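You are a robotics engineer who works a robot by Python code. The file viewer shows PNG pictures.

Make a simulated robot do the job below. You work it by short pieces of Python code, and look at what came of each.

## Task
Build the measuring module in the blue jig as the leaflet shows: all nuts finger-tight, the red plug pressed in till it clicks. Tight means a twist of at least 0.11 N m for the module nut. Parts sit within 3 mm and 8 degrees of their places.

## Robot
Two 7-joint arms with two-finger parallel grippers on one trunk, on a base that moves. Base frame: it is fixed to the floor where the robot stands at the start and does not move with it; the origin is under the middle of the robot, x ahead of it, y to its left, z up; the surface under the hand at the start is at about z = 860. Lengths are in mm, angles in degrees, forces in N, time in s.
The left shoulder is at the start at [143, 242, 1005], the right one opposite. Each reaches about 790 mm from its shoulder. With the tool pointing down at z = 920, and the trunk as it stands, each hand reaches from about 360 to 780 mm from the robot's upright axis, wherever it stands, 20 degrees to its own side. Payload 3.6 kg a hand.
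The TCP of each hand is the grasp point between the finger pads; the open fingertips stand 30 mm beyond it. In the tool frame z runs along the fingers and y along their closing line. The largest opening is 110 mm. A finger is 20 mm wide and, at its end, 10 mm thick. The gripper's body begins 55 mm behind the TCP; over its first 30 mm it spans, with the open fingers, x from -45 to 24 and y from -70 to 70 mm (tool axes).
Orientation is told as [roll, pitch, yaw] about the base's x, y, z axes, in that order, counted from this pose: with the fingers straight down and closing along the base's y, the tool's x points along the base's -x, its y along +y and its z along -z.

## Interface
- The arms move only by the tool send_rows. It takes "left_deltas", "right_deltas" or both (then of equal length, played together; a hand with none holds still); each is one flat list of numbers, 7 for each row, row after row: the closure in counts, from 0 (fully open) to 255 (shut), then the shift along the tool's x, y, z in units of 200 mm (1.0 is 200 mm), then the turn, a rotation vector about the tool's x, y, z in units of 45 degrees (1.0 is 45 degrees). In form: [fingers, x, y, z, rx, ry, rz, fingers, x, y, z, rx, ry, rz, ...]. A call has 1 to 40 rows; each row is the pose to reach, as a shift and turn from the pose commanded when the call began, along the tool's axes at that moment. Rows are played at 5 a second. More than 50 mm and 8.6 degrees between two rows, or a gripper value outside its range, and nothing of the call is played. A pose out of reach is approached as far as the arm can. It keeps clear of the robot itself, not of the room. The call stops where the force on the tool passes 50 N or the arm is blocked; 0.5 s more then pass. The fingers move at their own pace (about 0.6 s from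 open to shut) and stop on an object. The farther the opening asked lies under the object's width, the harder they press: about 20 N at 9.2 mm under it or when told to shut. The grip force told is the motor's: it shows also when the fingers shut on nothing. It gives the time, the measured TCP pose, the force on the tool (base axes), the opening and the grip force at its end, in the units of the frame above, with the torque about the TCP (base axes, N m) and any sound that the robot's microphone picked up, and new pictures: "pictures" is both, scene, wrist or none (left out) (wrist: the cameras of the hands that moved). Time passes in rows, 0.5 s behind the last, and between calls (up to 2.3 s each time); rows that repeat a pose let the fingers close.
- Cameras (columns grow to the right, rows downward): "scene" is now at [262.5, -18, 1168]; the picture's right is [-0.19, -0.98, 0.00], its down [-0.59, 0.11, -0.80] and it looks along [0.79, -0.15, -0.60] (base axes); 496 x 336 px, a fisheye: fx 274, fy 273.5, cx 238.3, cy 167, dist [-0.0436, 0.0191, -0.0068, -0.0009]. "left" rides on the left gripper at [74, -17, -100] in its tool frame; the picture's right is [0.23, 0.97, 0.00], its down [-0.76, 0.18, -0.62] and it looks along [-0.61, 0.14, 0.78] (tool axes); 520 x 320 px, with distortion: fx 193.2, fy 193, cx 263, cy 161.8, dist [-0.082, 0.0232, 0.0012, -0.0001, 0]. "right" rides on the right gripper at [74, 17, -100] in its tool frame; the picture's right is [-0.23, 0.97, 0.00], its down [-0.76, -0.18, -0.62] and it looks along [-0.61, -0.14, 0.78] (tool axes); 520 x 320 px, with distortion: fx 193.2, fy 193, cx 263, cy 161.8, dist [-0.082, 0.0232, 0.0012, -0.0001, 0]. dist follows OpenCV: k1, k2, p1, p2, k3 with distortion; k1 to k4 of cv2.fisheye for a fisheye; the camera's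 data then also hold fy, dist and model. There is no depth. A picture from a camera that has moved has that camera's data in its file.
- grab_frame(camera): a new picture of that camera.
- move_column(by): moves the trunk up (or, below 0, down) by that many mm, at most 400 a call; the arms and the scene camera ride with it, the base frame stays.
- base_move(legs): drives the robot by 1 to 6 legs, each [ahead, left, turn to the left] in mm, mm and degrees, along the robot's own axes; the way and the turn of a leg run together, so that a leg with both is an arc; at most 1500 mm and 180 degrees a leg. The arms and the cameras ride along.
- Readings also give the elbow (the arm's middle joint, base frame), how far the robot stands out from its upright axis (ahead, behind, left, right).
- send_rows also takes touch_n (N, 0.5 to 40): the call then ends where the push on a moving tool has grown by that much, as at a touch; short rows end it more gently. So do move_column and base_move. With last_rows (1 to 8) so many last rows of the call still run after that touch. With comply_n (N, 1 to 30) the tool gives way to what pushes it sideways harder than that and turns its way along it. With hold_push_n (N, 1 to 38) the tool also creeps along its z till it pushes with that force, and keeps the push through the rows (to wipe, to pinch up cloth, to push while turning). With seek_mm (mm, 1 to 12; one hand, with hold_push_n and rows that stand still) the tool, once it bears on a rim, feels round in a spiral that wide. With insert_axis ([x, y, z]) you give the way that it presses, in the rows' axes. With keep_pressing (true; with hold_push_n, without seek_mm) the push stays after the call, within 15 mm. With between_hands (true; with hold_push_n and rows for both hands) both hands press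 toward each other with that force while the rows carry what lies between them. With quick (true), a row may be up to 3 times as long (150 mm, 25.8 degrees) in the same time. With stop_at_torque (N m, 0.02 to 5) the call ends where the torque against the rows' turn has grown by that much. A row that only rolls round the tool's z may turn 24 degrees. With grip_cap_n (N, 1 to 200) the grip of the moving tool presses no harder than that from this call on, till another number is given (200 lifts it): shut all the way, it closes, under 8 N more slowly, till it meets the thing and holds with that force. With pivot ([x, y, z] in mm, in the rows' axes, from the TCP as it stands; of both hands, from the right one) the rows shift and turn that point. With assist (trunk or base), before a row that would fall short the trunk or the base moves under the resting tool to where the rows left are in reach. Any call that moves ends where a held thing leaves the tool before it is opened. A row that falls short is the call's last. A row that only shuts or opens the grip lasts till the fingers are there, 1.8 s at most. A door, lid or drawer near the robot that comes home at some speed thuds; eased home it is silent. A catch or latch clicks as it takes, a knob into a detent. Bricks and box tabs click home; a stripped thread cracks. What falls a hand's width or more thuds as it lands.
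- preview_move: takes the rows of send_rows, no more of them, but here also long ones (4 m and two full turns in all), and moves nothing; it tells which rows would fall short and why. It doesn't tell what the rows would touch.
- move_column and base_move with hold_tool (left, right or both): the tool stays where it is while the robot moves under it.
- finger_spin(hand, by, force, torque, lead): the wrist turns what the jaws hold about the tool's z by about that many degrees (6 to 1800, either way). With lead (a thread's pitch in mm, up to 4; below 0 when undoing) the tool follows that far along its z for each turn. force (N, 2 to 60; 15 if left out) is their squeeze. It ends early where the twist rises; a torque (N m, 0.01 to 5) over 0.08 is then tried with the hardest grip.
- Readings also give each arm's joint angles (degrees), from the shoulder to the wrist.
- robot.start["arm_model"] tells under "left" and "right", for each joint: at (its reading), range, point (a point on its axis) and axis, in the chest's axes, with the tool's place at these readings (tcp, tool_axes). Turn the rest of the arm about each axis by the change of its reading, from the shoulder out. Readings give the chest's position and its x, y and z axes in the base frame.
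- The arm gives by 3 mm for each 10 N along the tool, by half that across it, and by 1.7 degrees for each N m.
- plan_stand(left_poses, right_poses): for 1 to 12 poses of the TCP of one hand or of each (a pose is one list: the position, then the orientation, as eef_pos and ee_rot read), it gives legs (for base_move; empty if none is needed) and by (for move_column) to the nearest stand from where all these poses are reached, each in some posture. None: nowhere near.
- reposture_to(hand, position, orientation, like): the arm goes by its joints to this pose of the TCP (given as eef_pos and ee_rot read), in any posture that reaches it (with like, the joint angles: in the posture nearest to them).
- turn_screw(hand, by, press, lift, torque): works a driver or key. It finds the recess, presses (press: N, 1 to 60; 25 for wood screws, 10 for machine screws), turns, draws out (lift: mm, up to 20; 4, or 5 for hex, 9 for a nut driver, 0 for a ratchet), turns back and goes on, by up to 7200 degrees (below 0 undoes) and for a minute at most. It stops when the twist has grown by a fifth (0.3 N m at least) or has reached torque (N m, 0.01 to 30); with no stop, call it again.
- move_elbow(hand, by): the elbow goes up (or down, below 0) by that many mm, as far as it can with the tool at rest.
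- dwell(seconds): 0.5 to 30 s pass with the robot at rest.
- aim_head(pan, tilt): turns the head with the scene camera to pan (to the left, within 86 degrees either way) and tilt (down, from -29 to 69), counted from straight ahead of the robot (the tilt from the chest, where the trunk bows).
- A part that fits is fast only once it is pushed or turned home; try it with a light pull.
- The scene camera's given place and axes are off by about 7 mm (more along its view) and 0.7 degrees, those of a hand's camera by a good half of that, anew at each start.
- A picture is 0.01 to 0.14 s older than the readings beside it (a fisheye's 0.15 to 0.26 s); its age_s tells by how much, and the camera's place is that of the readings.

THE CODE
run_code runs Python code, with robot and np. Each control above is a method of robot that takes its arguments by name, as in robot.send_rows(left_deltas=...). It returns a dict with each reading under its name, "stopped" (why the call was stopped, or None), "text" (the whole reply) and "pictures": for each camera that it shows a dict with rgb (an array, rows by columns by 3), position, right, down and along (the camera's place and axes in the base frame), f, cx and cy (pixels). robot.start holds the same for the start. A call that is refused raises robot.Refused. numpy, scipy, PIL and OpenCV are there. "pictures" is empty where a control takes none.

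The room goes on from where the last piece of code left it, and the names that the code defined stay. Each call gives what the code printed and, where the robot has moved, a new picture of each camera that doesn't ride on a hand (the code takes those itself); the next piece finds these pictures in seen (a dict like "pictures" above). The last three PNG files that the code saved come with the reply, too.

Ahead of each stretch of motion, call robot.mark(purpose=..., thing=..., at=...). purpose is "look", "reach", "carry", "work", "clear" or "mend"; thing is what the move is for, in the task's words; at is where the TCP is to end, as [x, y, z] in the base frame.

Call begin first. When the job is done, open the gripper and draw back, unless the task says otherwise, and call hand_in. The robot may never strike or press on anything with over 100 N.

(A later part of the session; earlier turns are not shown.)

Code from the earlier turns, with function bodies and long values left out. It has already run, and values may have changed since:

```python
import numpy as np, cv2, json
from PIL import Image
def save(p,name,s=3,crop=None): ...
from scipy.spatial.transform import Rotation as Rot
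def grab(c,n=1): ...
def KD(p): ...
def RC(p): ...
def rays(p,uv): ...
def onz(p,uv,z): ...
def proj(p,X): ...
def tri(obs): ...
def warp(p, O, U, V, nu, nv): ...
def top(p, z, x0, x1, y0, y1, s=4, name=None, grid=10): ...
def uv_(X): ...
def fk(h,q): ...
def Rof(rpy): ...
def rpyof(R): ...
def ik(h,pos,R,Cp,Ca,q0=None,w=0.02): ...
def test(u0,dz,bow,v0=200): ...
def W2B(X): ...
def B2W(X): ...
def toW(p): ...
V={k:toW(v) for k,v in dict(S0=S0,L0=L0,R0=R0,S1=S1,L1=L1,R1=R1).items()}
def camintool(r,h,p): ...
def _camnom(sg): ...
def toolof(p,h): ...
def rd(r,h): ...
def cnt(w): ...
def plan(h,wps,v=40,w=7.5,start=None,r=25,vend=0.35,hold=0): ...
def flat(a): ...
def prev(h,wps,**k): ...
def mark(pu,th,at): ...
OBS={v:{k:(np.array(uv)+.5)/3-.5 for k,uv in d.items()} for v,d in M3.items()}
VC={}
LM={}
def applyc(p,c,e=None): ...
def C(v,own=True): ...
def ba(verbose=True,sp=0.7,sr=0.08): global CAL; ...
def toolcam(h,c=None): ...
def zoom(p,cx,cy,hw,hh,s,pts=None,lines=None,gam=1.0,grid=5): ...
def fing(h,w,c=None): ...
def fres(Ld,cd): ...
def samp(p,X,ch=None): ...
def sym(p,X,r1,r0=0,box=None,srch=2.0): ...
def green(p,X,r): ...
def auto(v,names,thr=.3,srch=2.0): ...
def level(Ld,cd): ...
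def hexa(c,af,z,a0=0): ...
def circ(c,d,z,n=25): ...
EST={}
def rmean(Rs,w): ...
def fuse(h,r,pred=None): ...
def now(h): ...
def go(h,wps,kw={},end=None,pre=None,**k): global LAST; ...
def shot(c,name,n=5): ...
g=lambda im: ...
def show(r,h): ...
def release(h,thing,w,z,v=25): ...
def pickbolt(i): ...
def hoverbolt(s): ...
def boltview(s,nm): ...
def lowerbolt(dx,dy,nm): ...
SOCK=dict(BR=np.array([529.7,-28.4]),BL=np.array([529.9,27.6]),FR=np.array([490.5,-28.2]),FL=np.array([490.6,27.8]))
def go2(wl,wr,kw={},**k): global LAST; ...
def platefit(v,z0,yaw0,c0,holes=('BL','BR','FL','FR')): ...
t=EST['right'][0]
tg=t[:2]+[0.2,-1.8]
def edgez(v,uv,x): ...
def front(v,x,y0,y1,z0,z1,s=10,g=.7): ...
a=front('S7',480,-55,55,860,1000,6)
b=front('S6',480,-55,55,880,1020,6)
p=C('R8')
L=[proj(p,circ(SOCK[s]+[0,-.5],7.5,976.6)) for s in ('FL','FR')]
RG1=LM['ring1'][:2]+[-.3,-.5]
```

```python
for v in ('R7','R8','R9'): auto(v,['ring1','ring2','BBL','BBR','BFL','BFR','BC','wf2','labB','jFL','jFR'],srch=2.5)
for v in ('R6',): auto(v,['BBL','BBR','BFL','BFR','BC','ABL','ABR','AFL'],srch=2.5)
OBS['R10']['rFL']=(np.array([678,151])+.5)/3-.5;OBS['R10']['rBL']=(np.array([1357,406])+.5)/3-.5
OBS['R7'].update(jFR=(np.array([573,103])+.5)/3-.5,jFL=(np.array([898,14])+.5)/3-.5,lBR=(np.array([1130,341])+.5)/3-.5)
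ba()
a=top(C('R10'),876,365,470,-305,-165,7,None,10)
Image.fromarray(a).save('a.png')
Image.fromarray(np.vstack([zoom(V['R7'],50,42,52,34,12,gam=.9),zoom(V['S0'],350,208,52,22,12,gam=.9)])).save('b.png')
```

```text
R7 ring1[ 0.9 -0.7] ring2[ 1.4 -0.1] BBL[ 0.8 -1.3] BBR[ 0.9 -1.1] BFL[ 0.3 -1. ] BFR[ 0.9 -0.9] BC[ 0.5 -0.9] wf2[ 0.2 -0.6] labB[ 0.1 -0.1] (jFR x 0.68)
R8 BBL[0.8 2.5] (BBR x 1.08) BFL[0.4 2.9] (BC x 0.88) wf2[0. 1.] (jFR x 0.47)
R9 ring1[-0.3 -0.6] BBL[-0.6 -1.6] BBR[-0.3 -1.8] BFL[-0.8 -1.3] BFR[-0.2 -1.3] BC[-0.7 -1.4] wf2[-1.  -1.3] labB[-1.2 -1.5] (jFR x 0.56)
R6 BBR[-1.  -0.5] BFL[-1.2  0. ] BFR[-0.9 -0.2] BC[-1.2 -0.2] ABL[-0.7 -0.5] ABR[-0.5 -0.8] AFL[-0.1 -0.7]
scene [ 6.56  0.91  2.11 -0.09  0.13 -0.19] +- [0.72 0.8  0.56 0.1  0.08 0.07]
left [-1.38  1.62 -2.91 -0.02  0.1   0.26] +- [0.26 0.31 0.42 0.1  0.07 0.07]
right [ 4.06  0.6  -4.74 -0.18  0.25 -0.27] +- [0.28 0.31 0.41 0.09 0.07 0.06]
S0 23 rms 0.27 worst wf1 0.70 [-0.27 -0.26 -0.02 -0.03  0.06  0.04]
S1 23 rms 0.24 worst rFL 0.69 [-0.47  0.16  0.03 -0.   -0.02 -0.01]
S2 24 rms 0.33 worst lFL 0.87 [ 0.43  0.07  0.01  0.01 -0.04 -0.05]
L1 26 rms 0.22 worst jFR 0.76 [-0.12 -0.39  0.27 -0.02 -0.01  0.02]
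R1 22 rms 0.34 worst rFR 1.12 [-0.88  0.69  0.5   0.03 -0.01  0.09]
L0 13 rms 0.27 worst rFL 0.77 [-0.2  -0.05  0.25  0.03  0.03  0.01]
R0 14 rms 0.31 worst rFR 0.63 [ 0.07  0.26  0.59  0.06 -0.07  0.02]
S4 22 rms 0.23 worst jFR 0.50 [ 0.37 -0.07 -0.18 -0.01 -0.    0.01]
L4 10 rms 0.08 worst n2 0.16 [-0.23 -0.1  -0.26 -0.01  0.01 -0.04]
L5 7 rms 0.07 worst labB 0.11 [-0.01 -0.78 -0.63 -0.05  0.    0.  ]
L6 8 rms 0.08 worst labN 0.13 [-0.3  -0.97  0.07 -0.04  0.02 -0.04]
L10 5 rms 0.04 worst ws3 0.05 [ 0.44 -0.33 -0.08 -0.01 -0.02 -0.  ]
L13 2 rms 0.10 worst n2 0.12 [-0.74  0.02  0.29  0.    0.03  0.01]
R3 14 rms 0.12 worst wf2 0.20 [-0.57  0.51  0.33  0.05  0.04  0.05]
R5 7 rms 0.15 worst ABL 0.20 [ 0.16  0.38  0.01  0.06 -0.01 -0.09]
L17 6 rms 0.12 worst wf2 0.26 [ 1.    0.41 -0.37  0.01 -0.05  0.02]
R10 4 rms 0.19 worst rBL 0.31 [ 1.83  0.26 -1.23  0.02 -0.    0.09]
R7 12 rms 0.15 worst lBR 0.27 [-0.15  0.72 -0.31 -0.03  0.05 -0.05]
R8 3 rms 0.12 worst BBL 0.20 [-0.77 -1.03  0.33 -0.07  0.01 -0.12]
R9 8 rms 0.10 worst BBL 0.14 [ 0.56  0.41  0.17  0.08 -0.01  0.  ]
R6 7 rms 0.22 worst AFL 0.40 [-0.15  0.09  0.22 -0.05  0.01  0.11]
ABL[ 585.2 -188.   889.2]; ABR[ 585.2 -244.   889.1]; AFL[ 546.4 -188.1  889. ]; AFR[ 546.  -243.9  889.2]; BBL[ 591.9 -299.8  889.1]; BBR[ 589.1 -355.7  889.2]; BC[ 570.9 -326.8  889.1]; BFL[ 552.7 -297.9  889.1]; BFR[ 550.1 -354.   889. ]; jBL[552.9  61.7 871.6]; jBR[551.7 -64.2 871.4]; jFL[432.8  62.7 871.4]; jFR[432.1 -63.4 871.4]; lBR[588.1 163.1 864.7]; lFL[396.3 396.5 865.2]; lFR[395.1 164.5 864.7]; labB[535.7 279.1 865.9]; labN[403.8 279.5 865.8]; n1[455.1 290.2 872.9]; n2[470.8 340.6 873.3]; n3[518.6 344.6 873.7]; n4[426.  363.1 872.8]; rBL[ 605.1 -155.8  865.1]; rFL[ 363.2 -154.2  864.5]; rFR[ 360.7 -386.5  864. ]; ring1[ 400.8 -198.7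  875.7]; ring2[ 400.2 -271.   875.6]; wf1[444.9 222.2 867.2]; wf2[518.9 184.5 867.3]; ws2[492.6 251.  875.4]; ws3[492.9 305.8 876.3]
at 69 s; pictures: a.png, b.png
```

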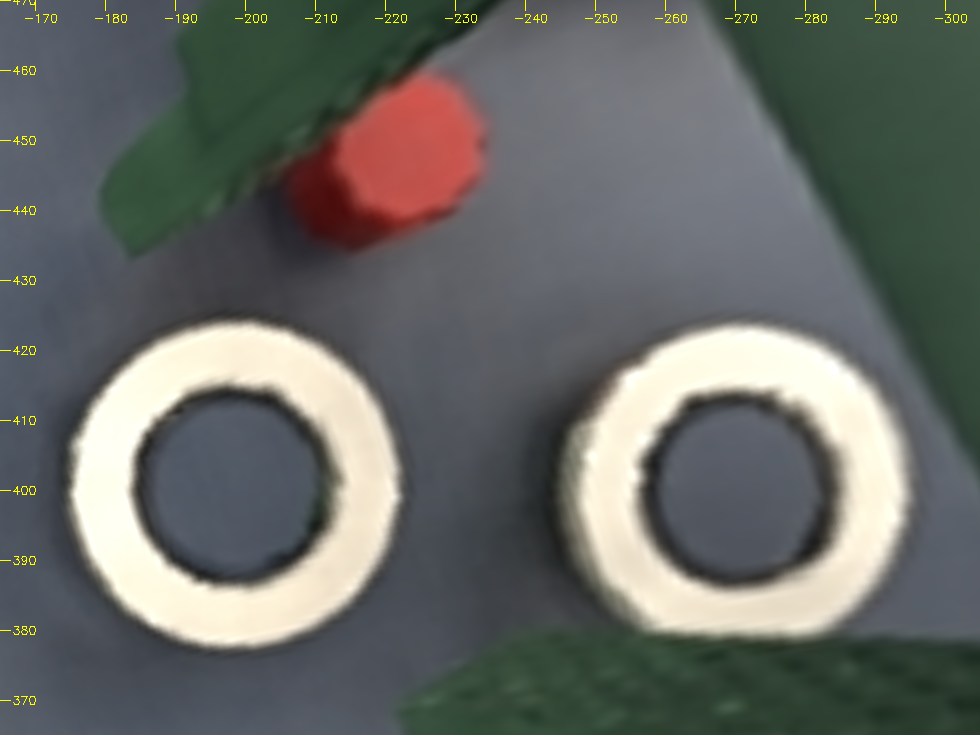

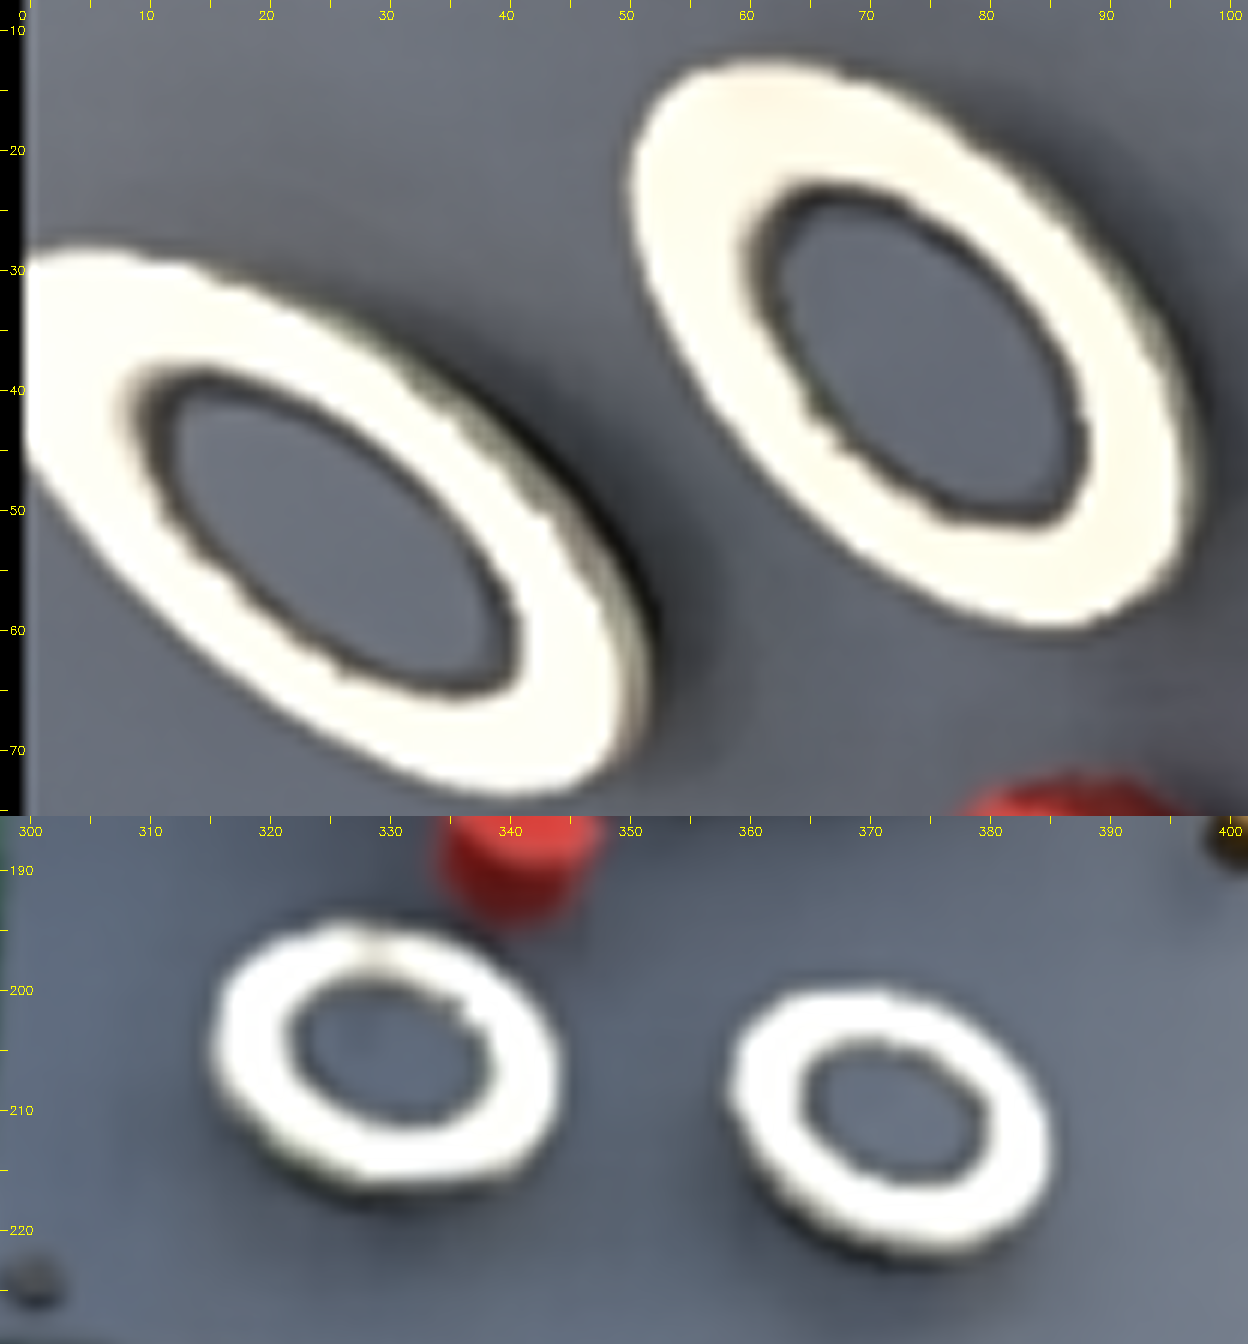

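```python
def vis(h,v):
    p=V[v];t,R=p['tool'];e=VC[v];dR=Rot.from_rotvec(np.radians(e[3:])).as_matrix();cp=np.array(p['position'])
    EST[h]=(cp+e[:3]+dR@(t-cp),dR@R);print('vis',EST[h][0],rpyof(EST[h][1]),'shift',EST[h][0]-t)
vis('right','R10')
RG1=LM['ring1'][:2]
mark('reach','white ring',(*RG1,902))
go('right',[((*RG1,902.2),(0,0,-60),58,12)],end=0)
shot('right','R11',8)
t=EST['right'][0];p=C('R11');Y,c=sym(p,np.r_[RG1,t[2]-26.3],19,8);print(Y,c,Y-t)
Image.fromarray(zoom(p,257,135,75,50,10,lines=[proj(p,circ(Y,47,Y[2])),proj(p,circ(Y,29,Y[2]))],gam=.8)).save('a.png')
```

```text
vis [ 403.06 -199.29  929.17] [  0.08   0.1  -59.76] shift [ 1.94  0.33 -1.25]
[right] t=71.6 pos [ 400.79 -197.39  904.3 ] rpy [  0.    0.3 -60.2] F [ 0.31 -0.74 -0.4 ] T [-0.02 -0.01  0.01] open 45.0 grip 20.4 q [103.9, 52.6, -95.6, 129.8, -124.5, 103.7, -75.5] []
   est [ 400.59 -198.48  903.25] [  0.01   0.16 -60.14] cam [ 399.8  -199.84  904.05] target [ 400.77 -198.7   902.2 ] rows 6
[ 400.72 -198.29  876.95] 0.14061890542507172 [  0.13   0.19 -26.3 ]
at 72 s; pictures: scene, a.png
```

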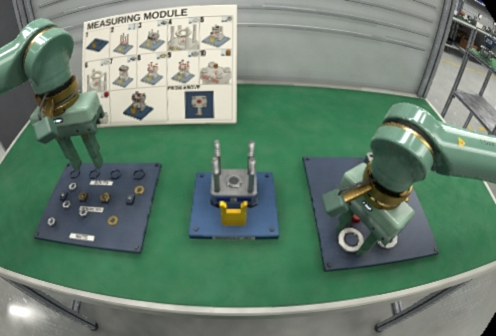

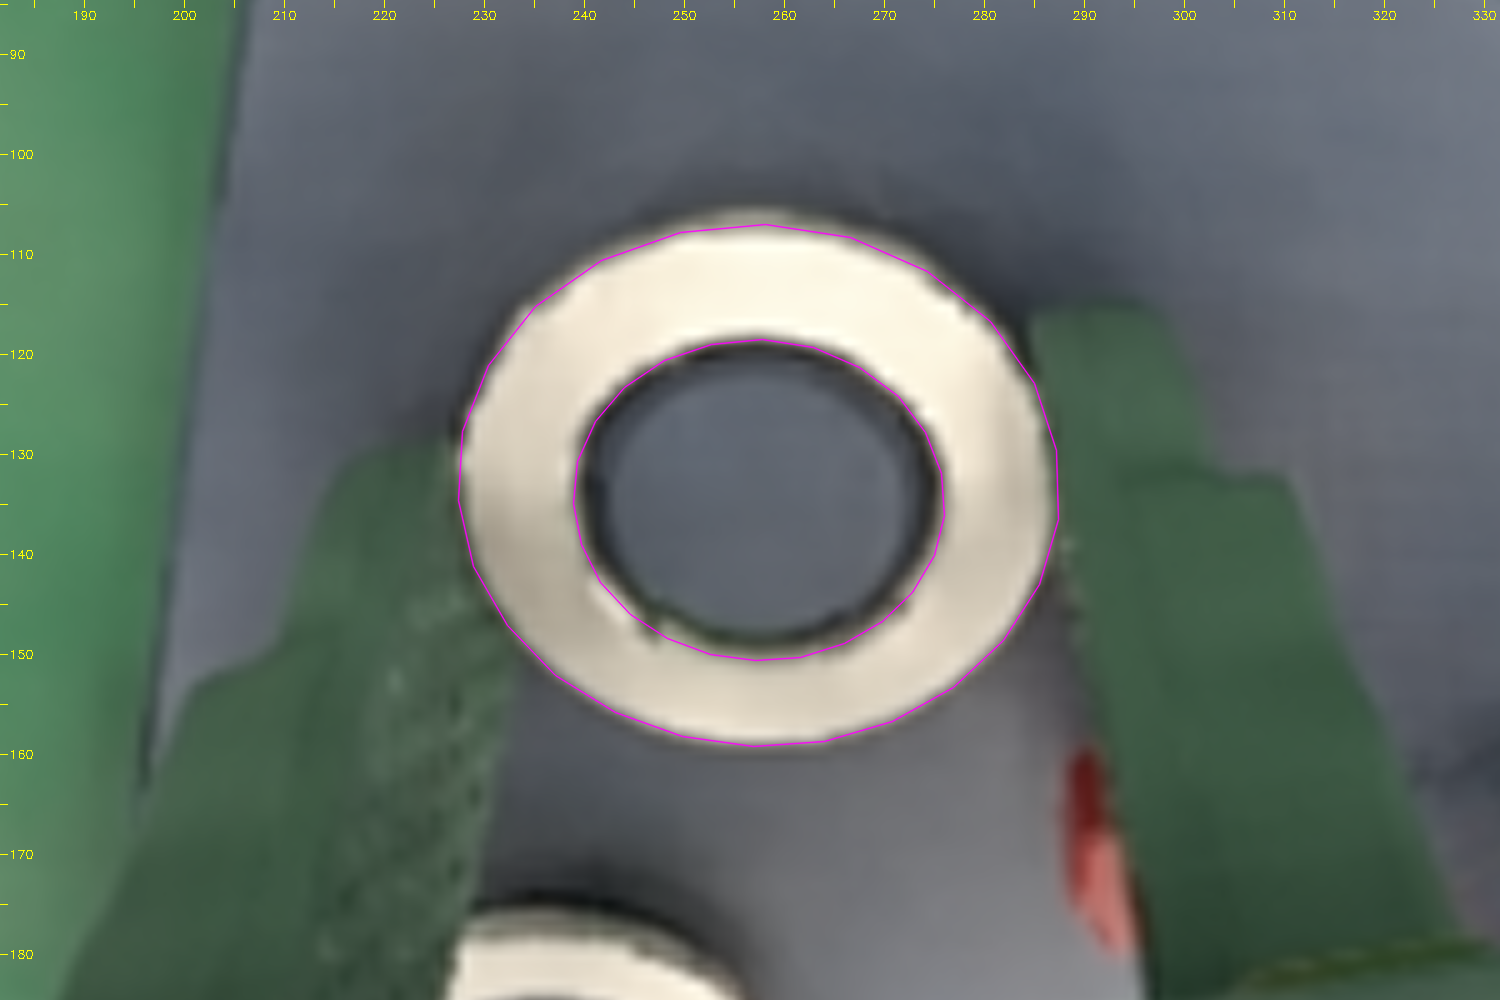

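```python
JC=np.array([509.6,-0.8])
t=EST['right'][0]
mark('carry','white ring',(*JC,932))
go('right',[((t[0],t[1],925),None,None,15),((415,-180,985),(0,0,-66),None),((480,-70,1026),(0,0,-85),None),((*JC,1026),(0,0,-90),None,30),((*JC,944),(0,0,-90),None,22)],r=16)
shot('right','R12',8);shot('scene','S10',6)
t=EST['right'][0];p=C('R12');Y,c=sym(p,np.r_[t[:2],t[2]-26.3],19,8);print(Y,c,Y-t)
L=[proj(p,circ(Y,47,Y[2])),proj(p,circ(Y,29,Y[2])),proj(p,circ(JC,18,905.5)),proj(p,circ(JC,27,901.5))]
Image.fromarray(zoom(p,257,120,90,70,8,lines=L,gam=.8)).save('a.png')
top(p,901.5,465,555,-50,50,10,'b.png',5)
```

```text
[right] t=74.7 pos [509.54   0.43 943.6 ] rpy [ -0.2  -0.3 -89.8] F [ 0.06 -0.41 -0.8 ] T [ 0.   -0.01  0.03] open 45.0 grip 20.1 q [106.8, 10.4, -91.6, 86.2, -120.9, 109.1, -50.2] []
   est [509.36  -0.71 943.76] [ -0.09  -0.14 -89.93] cam [508.45  -2.49 943.43] target [509.6  -0.8 944. ] rows 14
[517.37  -3.75 917.46] 0.6108698844909668 [  8.    -3.04 -26.3 ]
at 75 s; pictures: scene, a.png, b.png
```

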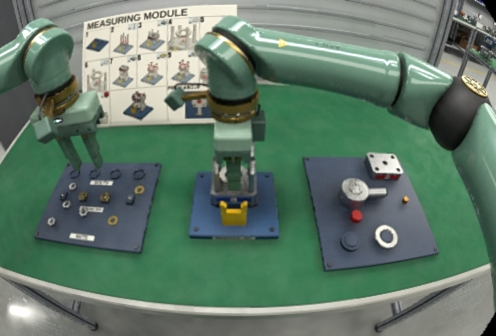

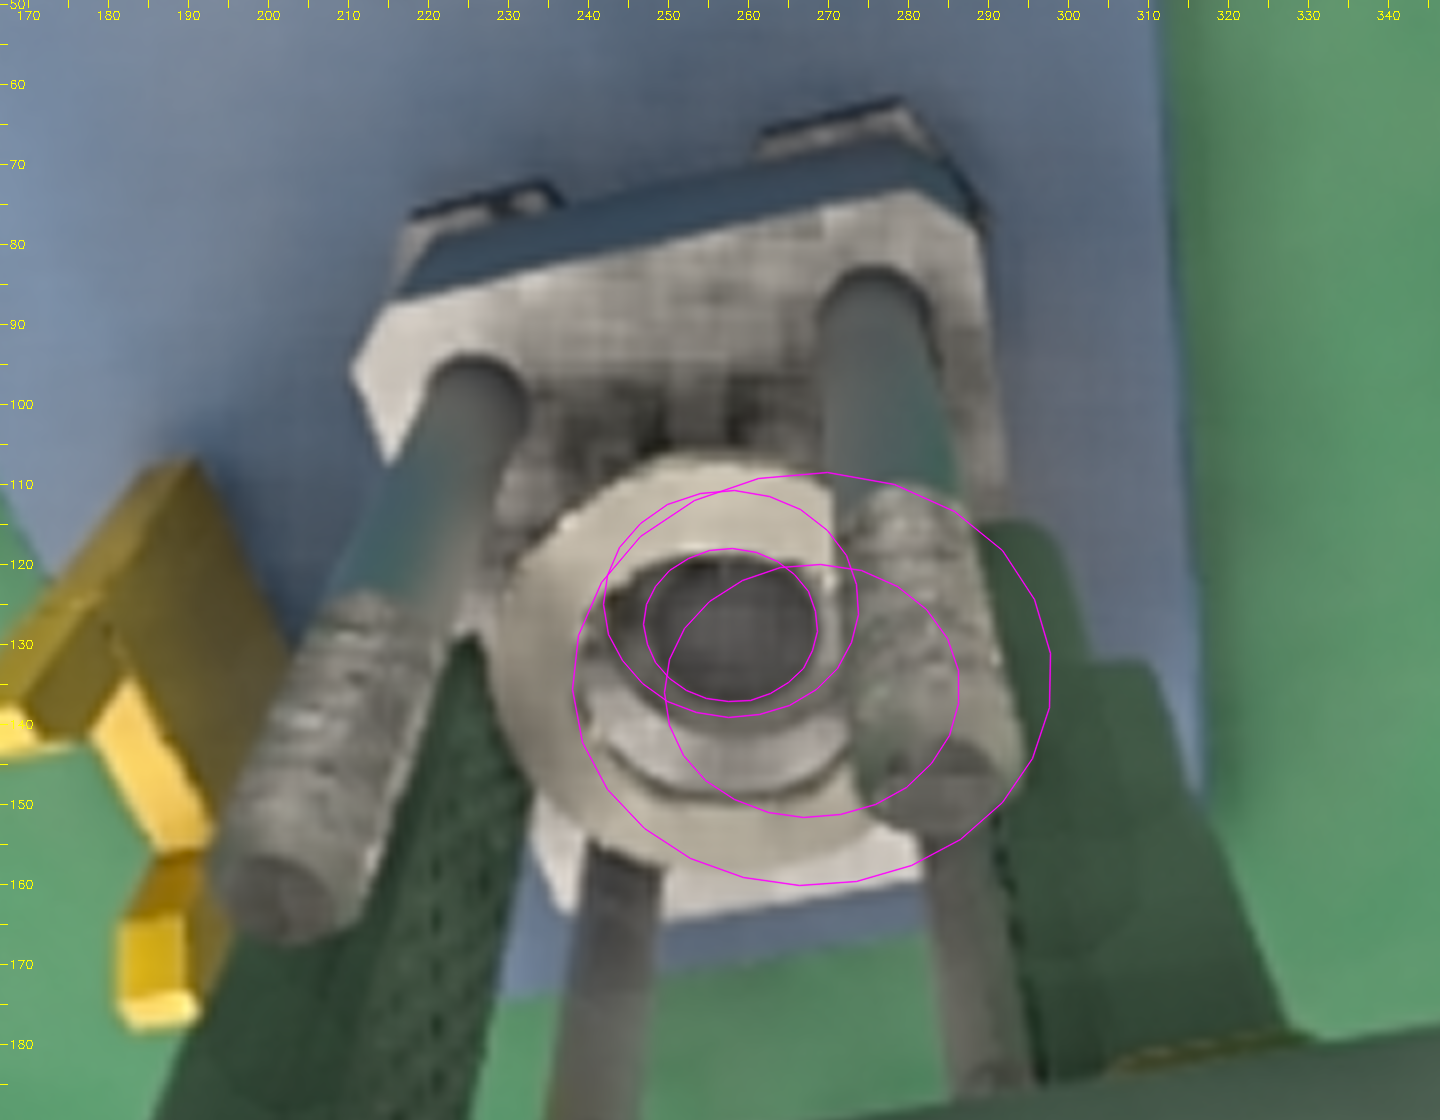

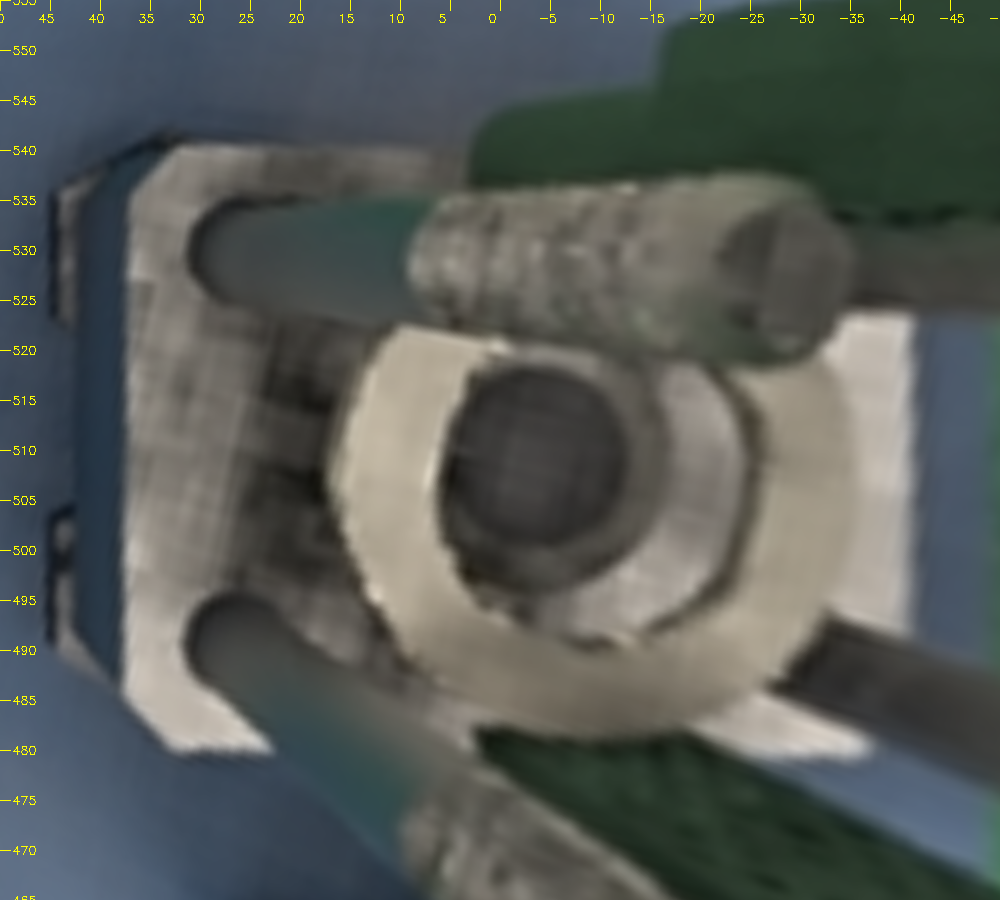

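```python
t=EST['right'][0];tg=t[:2]+[0.5,-1.3]
mark('carry','white ring',(*tg,931))
go('right',[((*tg,939),None,None,3),((*tg,928),None,None,3)],kw=dict(touch_n=3),r=1)
shot('right','R13',6)
top(C('R13'),901.5,465,555,-50,50,10,'b.png',5)
```

```text
[right] t=76.5 pos [508.64  -1.04 935.5 ] rpy [ -0.2  -0.3 -89.8] F [ 0.49  0.64 -0.4 ] T [ 0.   -0.05 -0.01] open 45.0 grip 20.2 q [105.7, 10.6, -91.1, 86.5, -122.2, 109.3, -50.1] ["stopped in row 6 (right hand): the force on the tool changed by as much as was asked; the commanded pose now lies on the row's line, as far along as the tool got"]
   est [509.06  -1.27 935.01] [ -0.18  -0.27 -89.84] cam [509.82  -1.67 934.13] target [509.86  -2.01 928.  ] rows 7
at 76 s; pictures: scene, b.png
```

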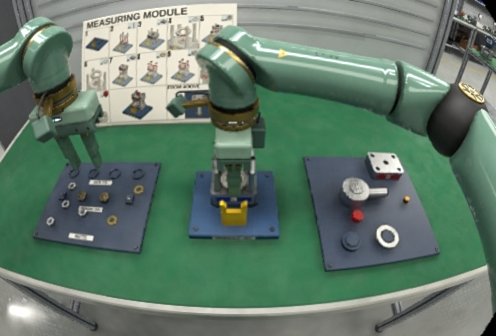

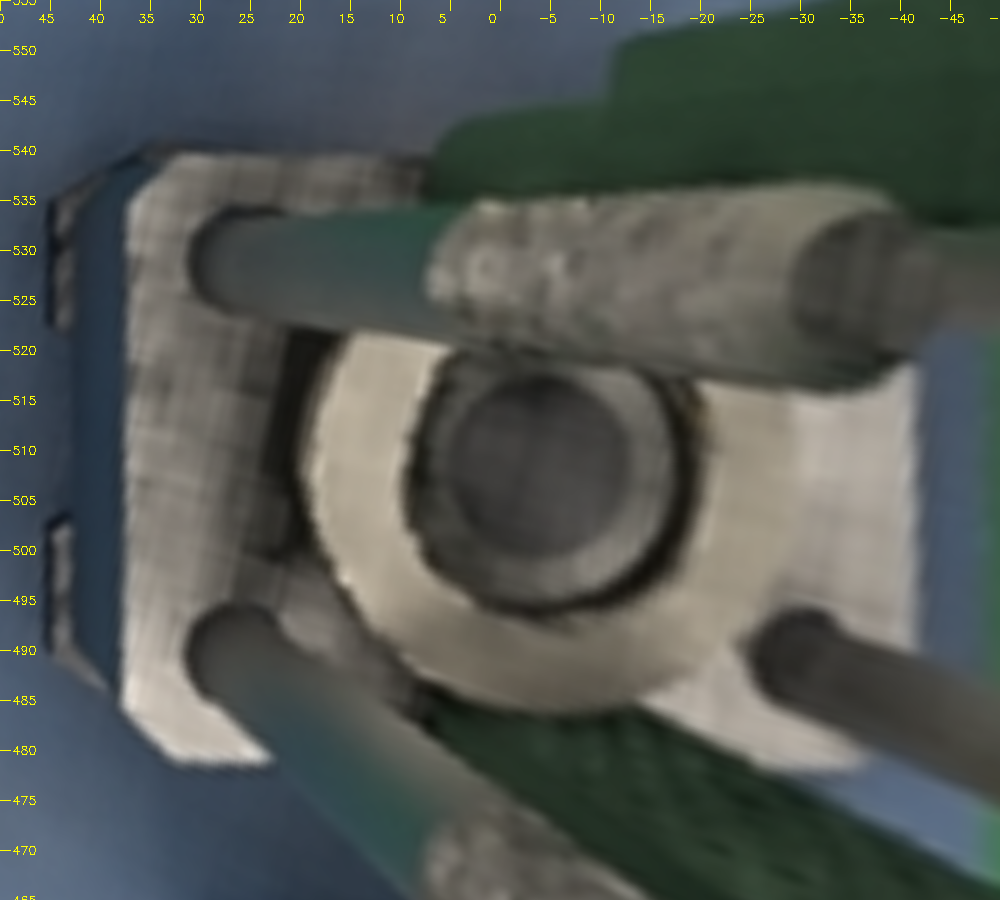

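```python
t=EST['right'][0];tg=t[:2]+[-0.3,-0.9]
mark('carry','white ring',(*tg,931))
go('right',[((*tg,t[2]-.5),None,None,1),((*tg,929),None,None,1.5)],kw=dict(touch_n=6),r=.3)
shot('right','R14',6)
top(C('R14'),901.5,465,555,-50,50,10,'b.png',5)
```

```text
[right] t=77.9 pos [509.42  -0.82 933.8 ] rpy [ -0.2  -0.3 -89.8] F [ 0.28  0.88 -0.6 ] T [ 0.01 -0.01  0.01] open 45.0 grip 20.4 q [105.7, 10.8, -91.2, 86.7, -122.1, 109.2, -50.0] ["stopped in row 5 (right hand): the force on the tool changed by as much as was asked; the commanded pose now lies on the row's line, as far along as the tool got"]
   est [508.95  -1.47 934.17] [ -0.15  -0.25 -89.82] cam [508.11  -2.63 934.82] target [508.76  -2.17 929.  ] rows 7
at 78 s; pictures: scene, b.png
```

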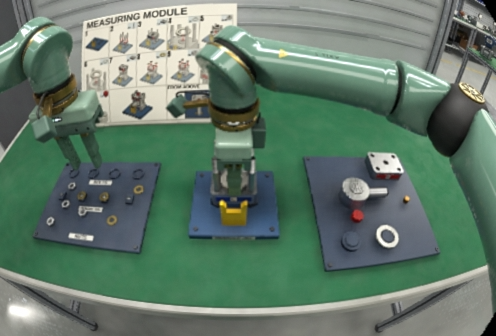

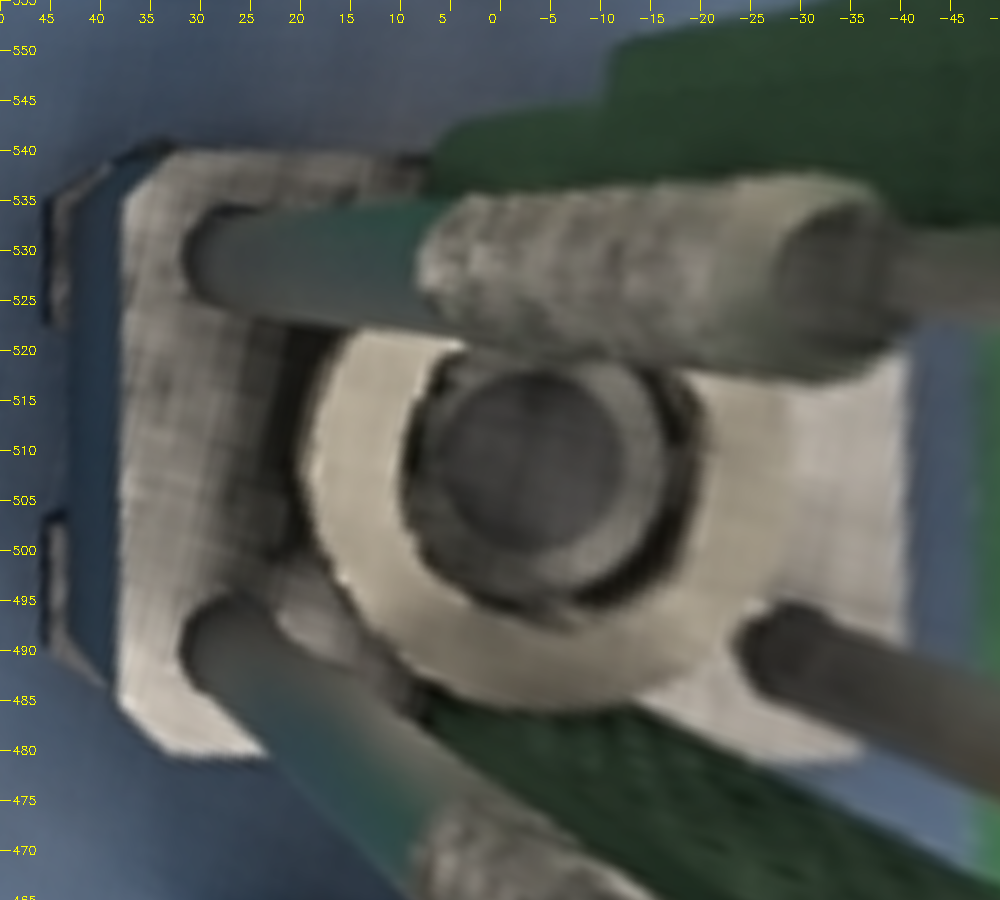

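```python
release('right','white ring',56,1022,v=30)
shot('right','R15',8);shot('scene','S11',6)
top(C('R15'),904,465,555,-50,50,8,'b.png',5)
f3=lambda *uv:(np.array(uv)+.5)/3-.5
print('cell boss',tri([(C('R5'),f3(655,110)),(C('R7'),f3(303,367)),(C('R1'),f3(729,413)),(C('S1'),f3(1022,611))]))
print('pin top',tri([(C('R5'),f3(232,169)),(C('R7'),f3(119,370)),(C('S1'),f3(1201,619)),(C('S2'),f3(1221,594))]))
print('plug top',tri([(C('R7'),f3(262,248)),(C('R1'),f3(719,337)),(C('S1'),f3(1047,711)),(C('S0'),f3(1025,556)),(C('L1'),f3(213,173))]))
ims=[top(C(v),899,430,540,-310,-185,5,None,10) for v in ('R5','R7','R9','S1','R1','R6')]
Image.fromarray(np.vstack([np.hstack(ims[:3]),np.hstack(ims[3:])])).save('a.png')
```

```text
[right] t=79.6 pos [ 509.35   -0.41 1021.8 ] rpy [ -0.3  -0.2 -89.8] F [0.72 0.09 0.6 ] T [-0.02 -0.02 -0.04] open 55.6 grip 0.0 q [116.1, 9.9, -89.1, 83.3, -116.1, 116.5, -55.7] []
   est [ 509.1    -1.13 1021.99] [ -0.2   -0.21 -89.81] cam [ 509.02   -1.55 1022.32] target [ 508.95   -1.47 1022.  ] rows 5
cell boss (array([ 496.19, -226.07,  897.12]), [0.3, 0.5, 1.7, 1.2])
pin top (array([ 480.53, -349.92,  875.64]), [0.8, 1.1, 0.3, 0.4])
plug top (array([ 446.68, -219.6 ,  881.46]), [0.8, 0.5, 0.2, 0.7, 0.5])
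at 80 s; pictures: scene, b.png, a.png
```

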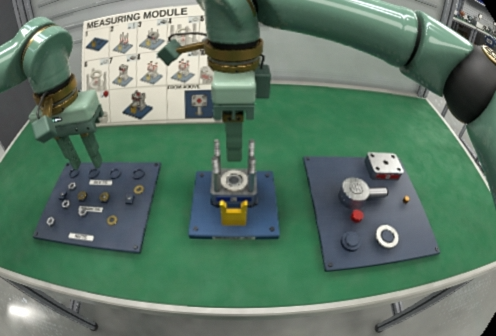

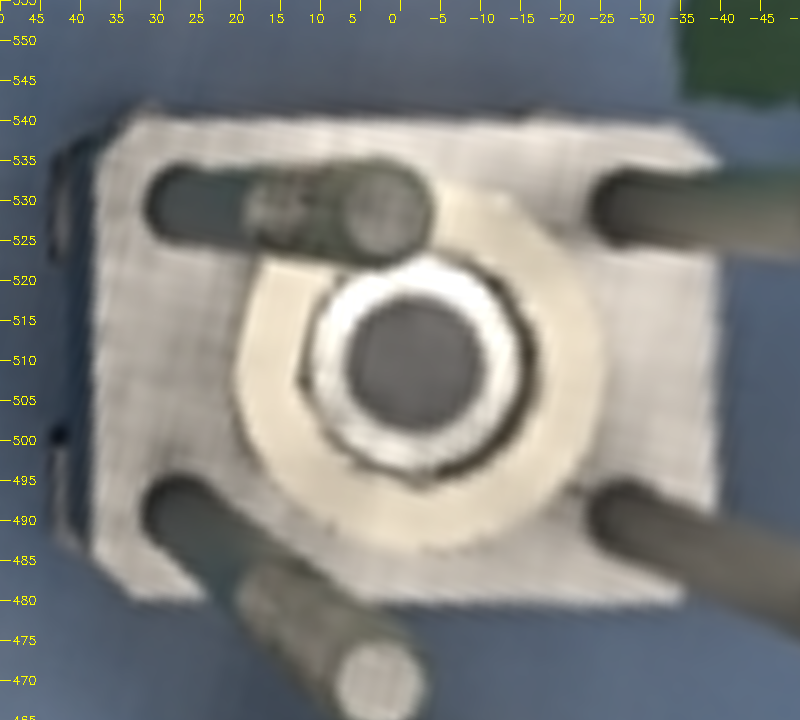

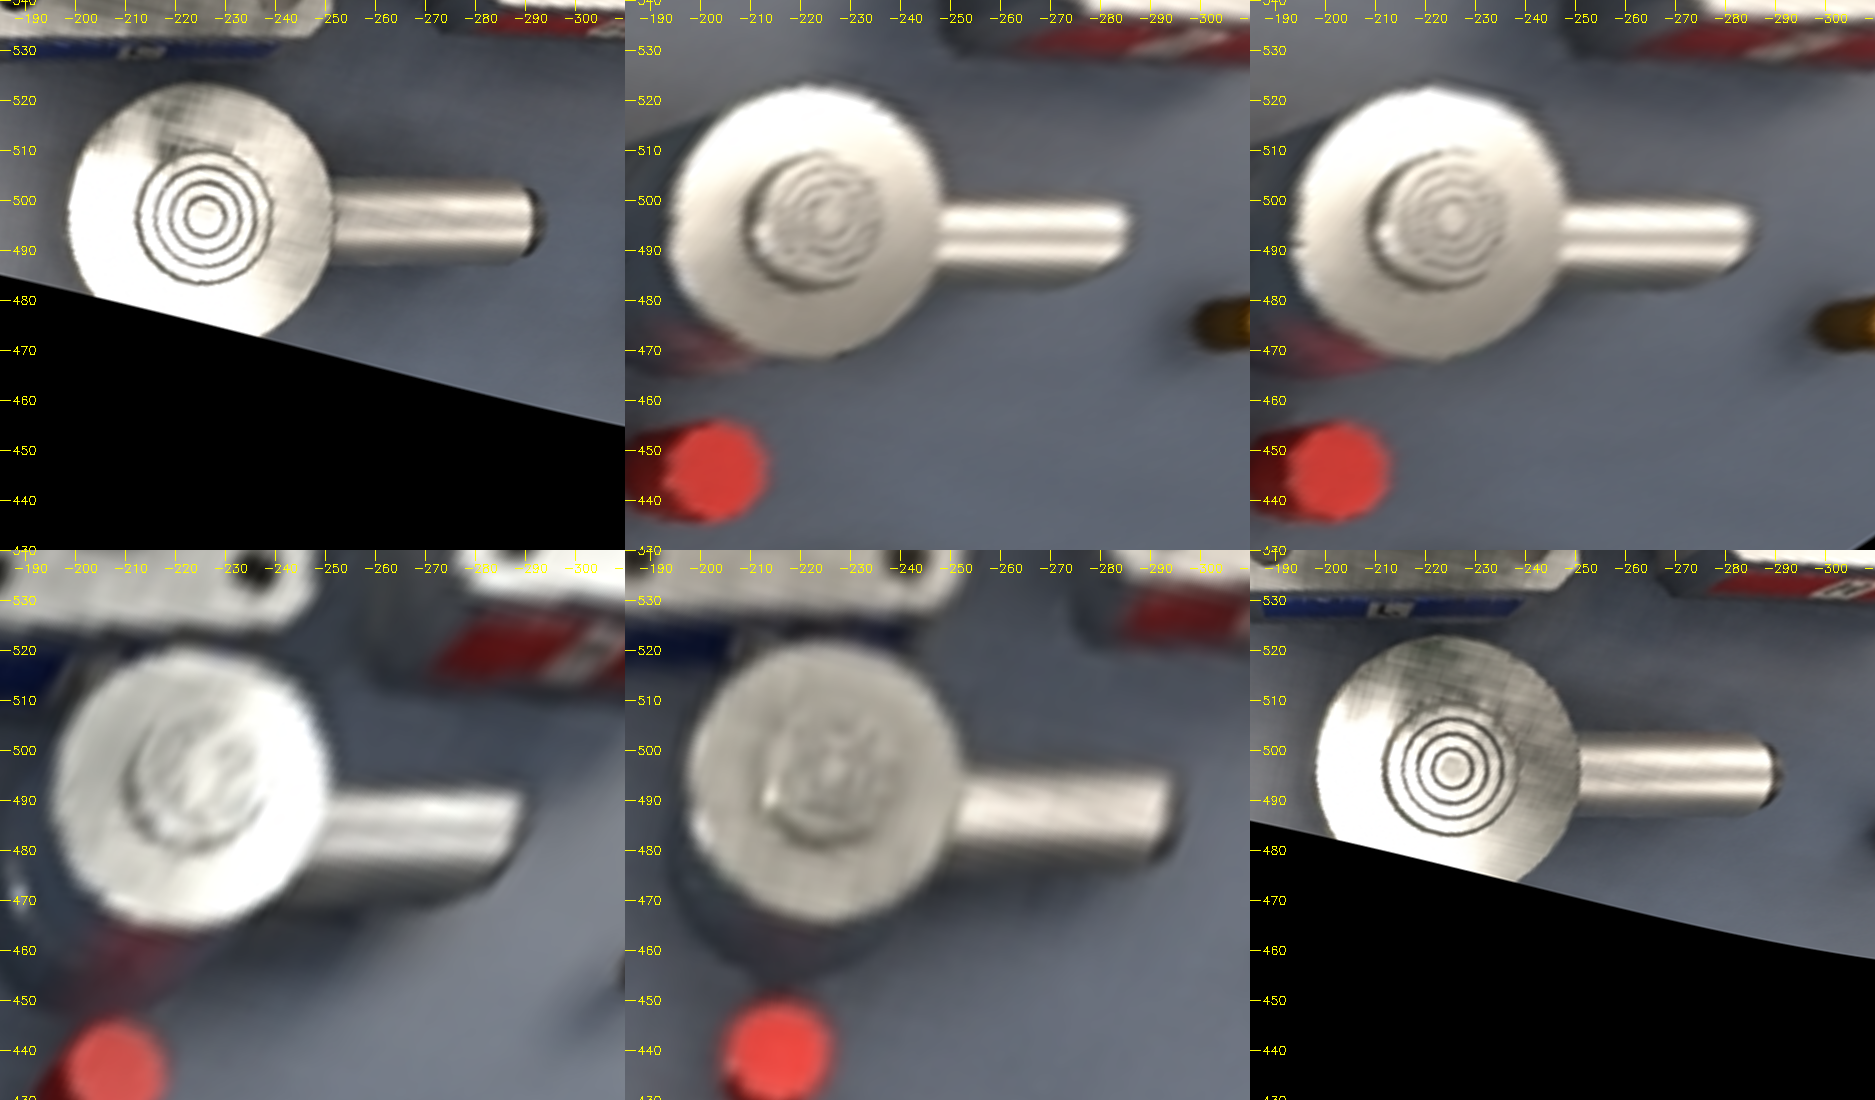

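```python
CE=np.array([496.3,-226.0])
mark('reach','cell with the connector',(*CE,914))
go('right',[((503,-120,1022),(0,0,-90.5),64),((*CE,985),(0,0,-90.7),64),((*CE,940),(0,0,-90.7),64,20)],r=40)
shot('right','R16',8)
p=C('R16');Y,c=sym(p,np.r_[CE,897.3],12,0);print(Y,c)
auto('R16',['ring2','BBL','BBR','BFL','BFR','BC'],srch=2.5)
save(V['R16'],'a.png',3)
top(p,894.5,425,545,-320,-180,9,'b.png',5)
```

```text
[right] t=82.0 pos [ 496.67 -227.74  939.3 ] rpy [  0.   -0.1 -90.8] F [0.15 0.17 0.6 ] T [-0.02 -0.02  0.01] open 63.7 grip 0.1 q [109.7, 49.1, -94.7, 108.3, -120.3, 108.2, -65.4] []
   est [ 496.24 -227.14  939.53] [ -0.    -0.05 -90.76] cam [ 495.31 -229.    938.74] target [ 496.3 -226.   940. ] rows 10
[ 495.29 -225.97  897.3 ] 0.8137565851211548
R16 BBL[-0.8  0.7]
at 82 s; pictures: scene, a.png, b.png
```

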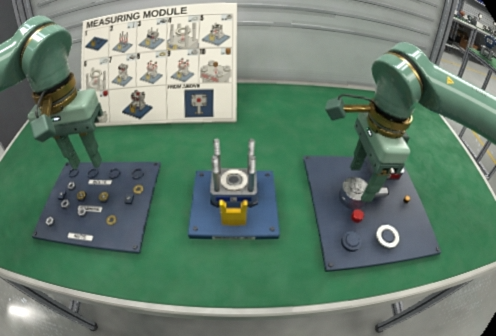

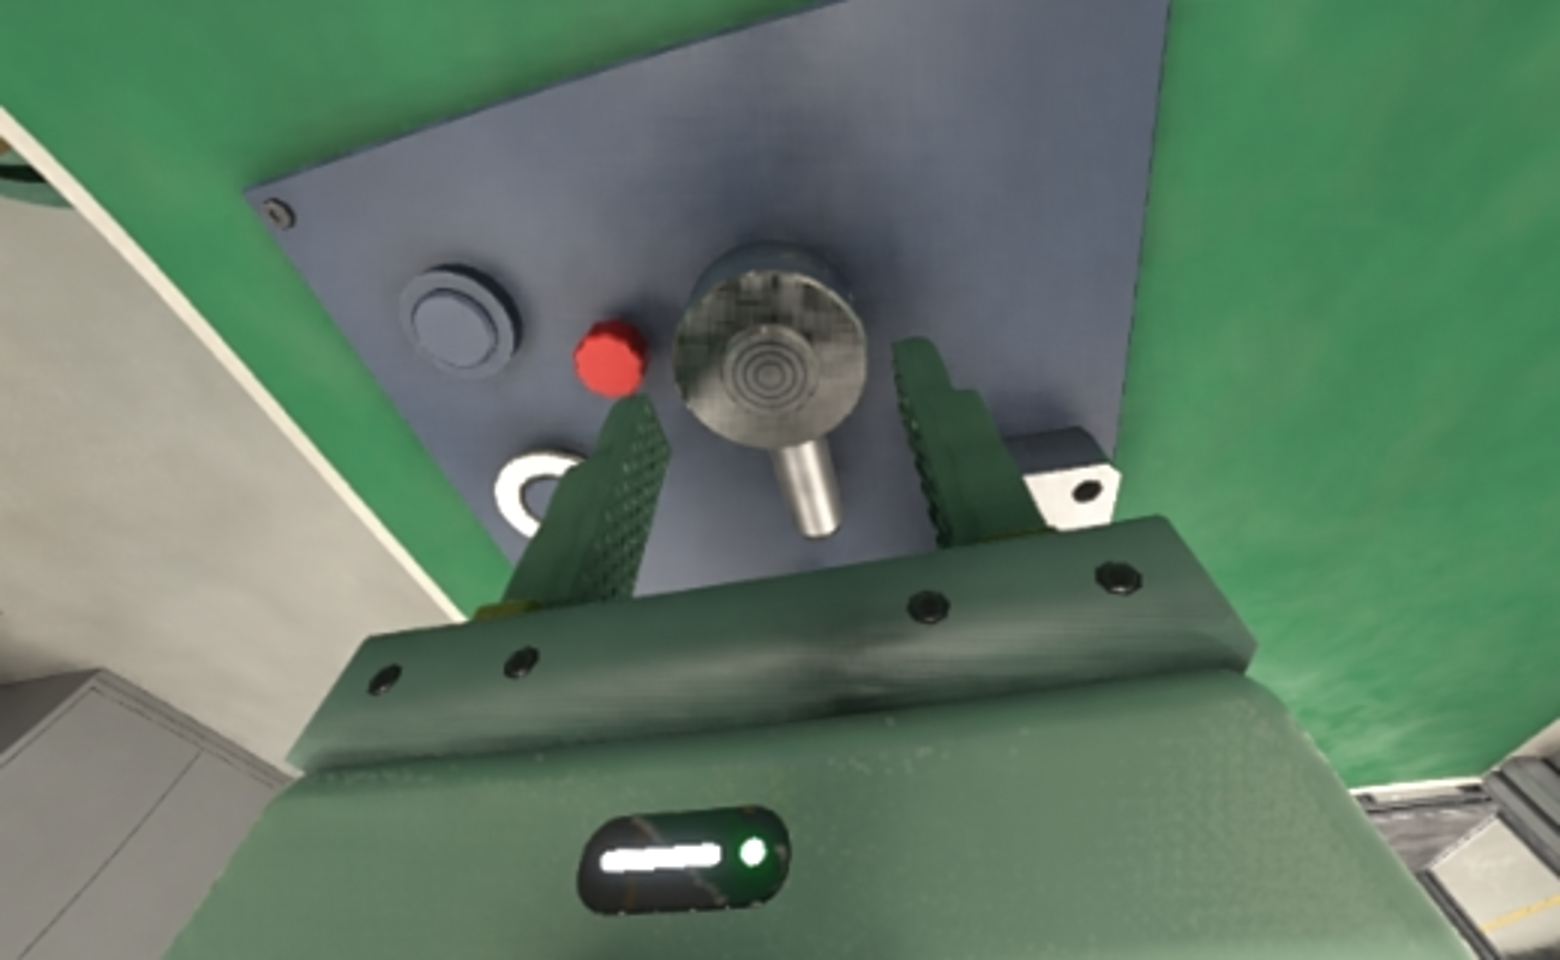

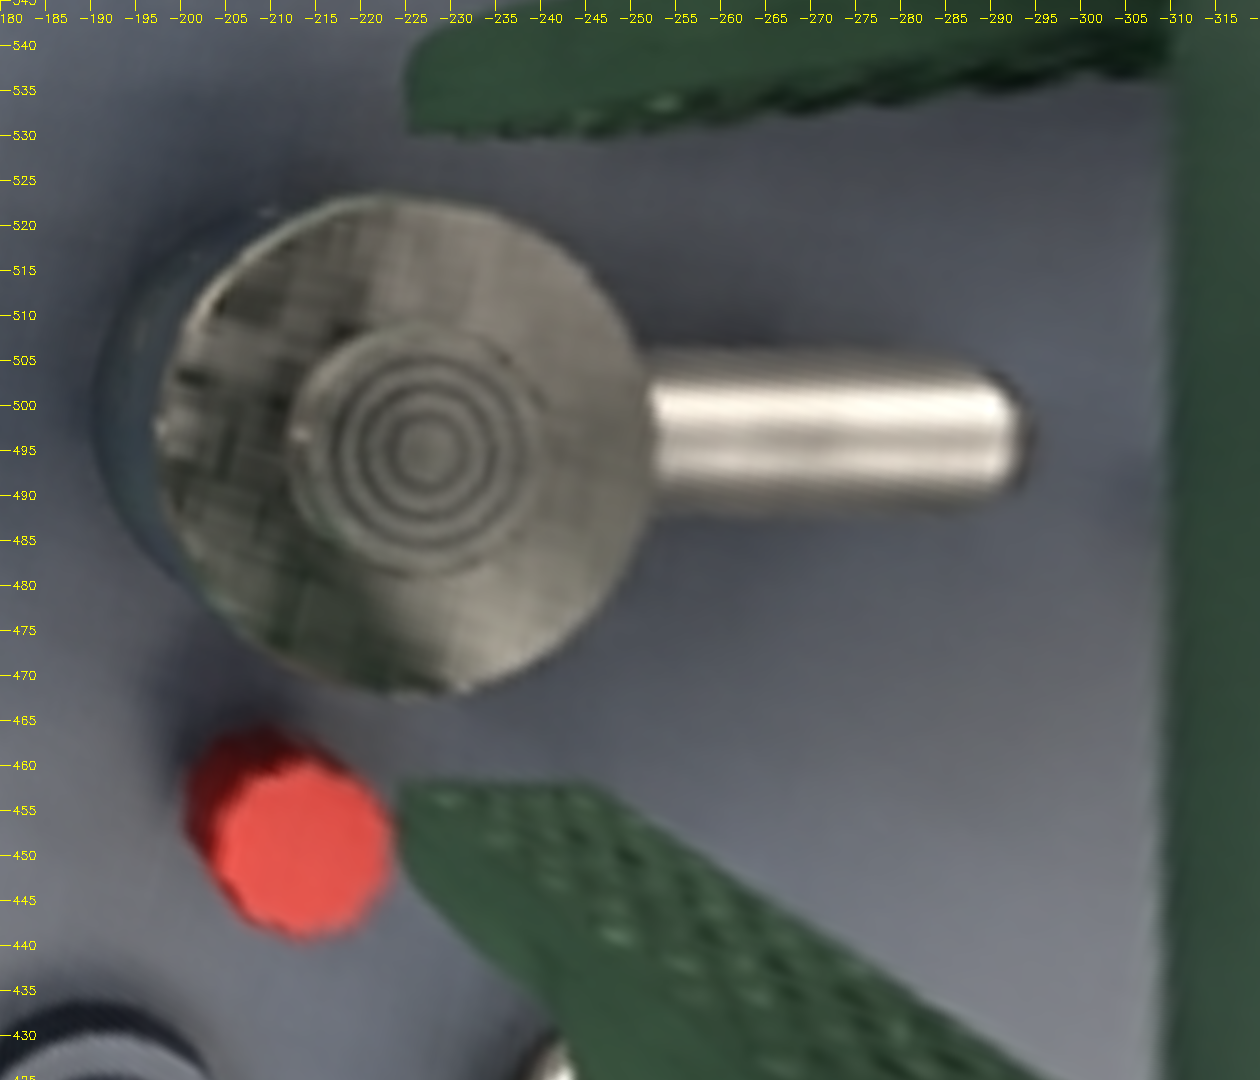

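```python
CE=np.array([495.6,-225.3])
mark('reach','cell with the connector',(*CE,914))
go('right',[((*CE,913.8),(0,0,-90.7),61,12)],end=0)
shot('right','R17',8)
top(C('R17'),894.5,425,545,-320,-180,9,'b.png',5)
prev('right',[((*CE,1000),None,None),((505,-80,1075),(0,0,-160),None),((*JC,1075),(0,0,-180.3),None),((*JC,950),(0,0,-180.3),None)],v=200,w=60)
```

```text
[right] t=83.9 pos [ 496.63 -224.06  916.2 ] rpy [  0.1  -0.1 -90.8] F [ 1.15 -0.16  4.9 ] T [-0.02  0.11  0.01] open 54.8 grip 20.6 q [106.6, 48.8, -95.2, 108.7, -121.8, 105.3, -63.2] []
   est [ 496.1  -224.89  914.93] [  0.05  -0.02 -90.78] cam [ 496.44 -225.3   915.59] target [ 495.6 -225.3  913.8] rows 6
4 rows every row is in reach
at 84 s; pictures: scene, b.png
```

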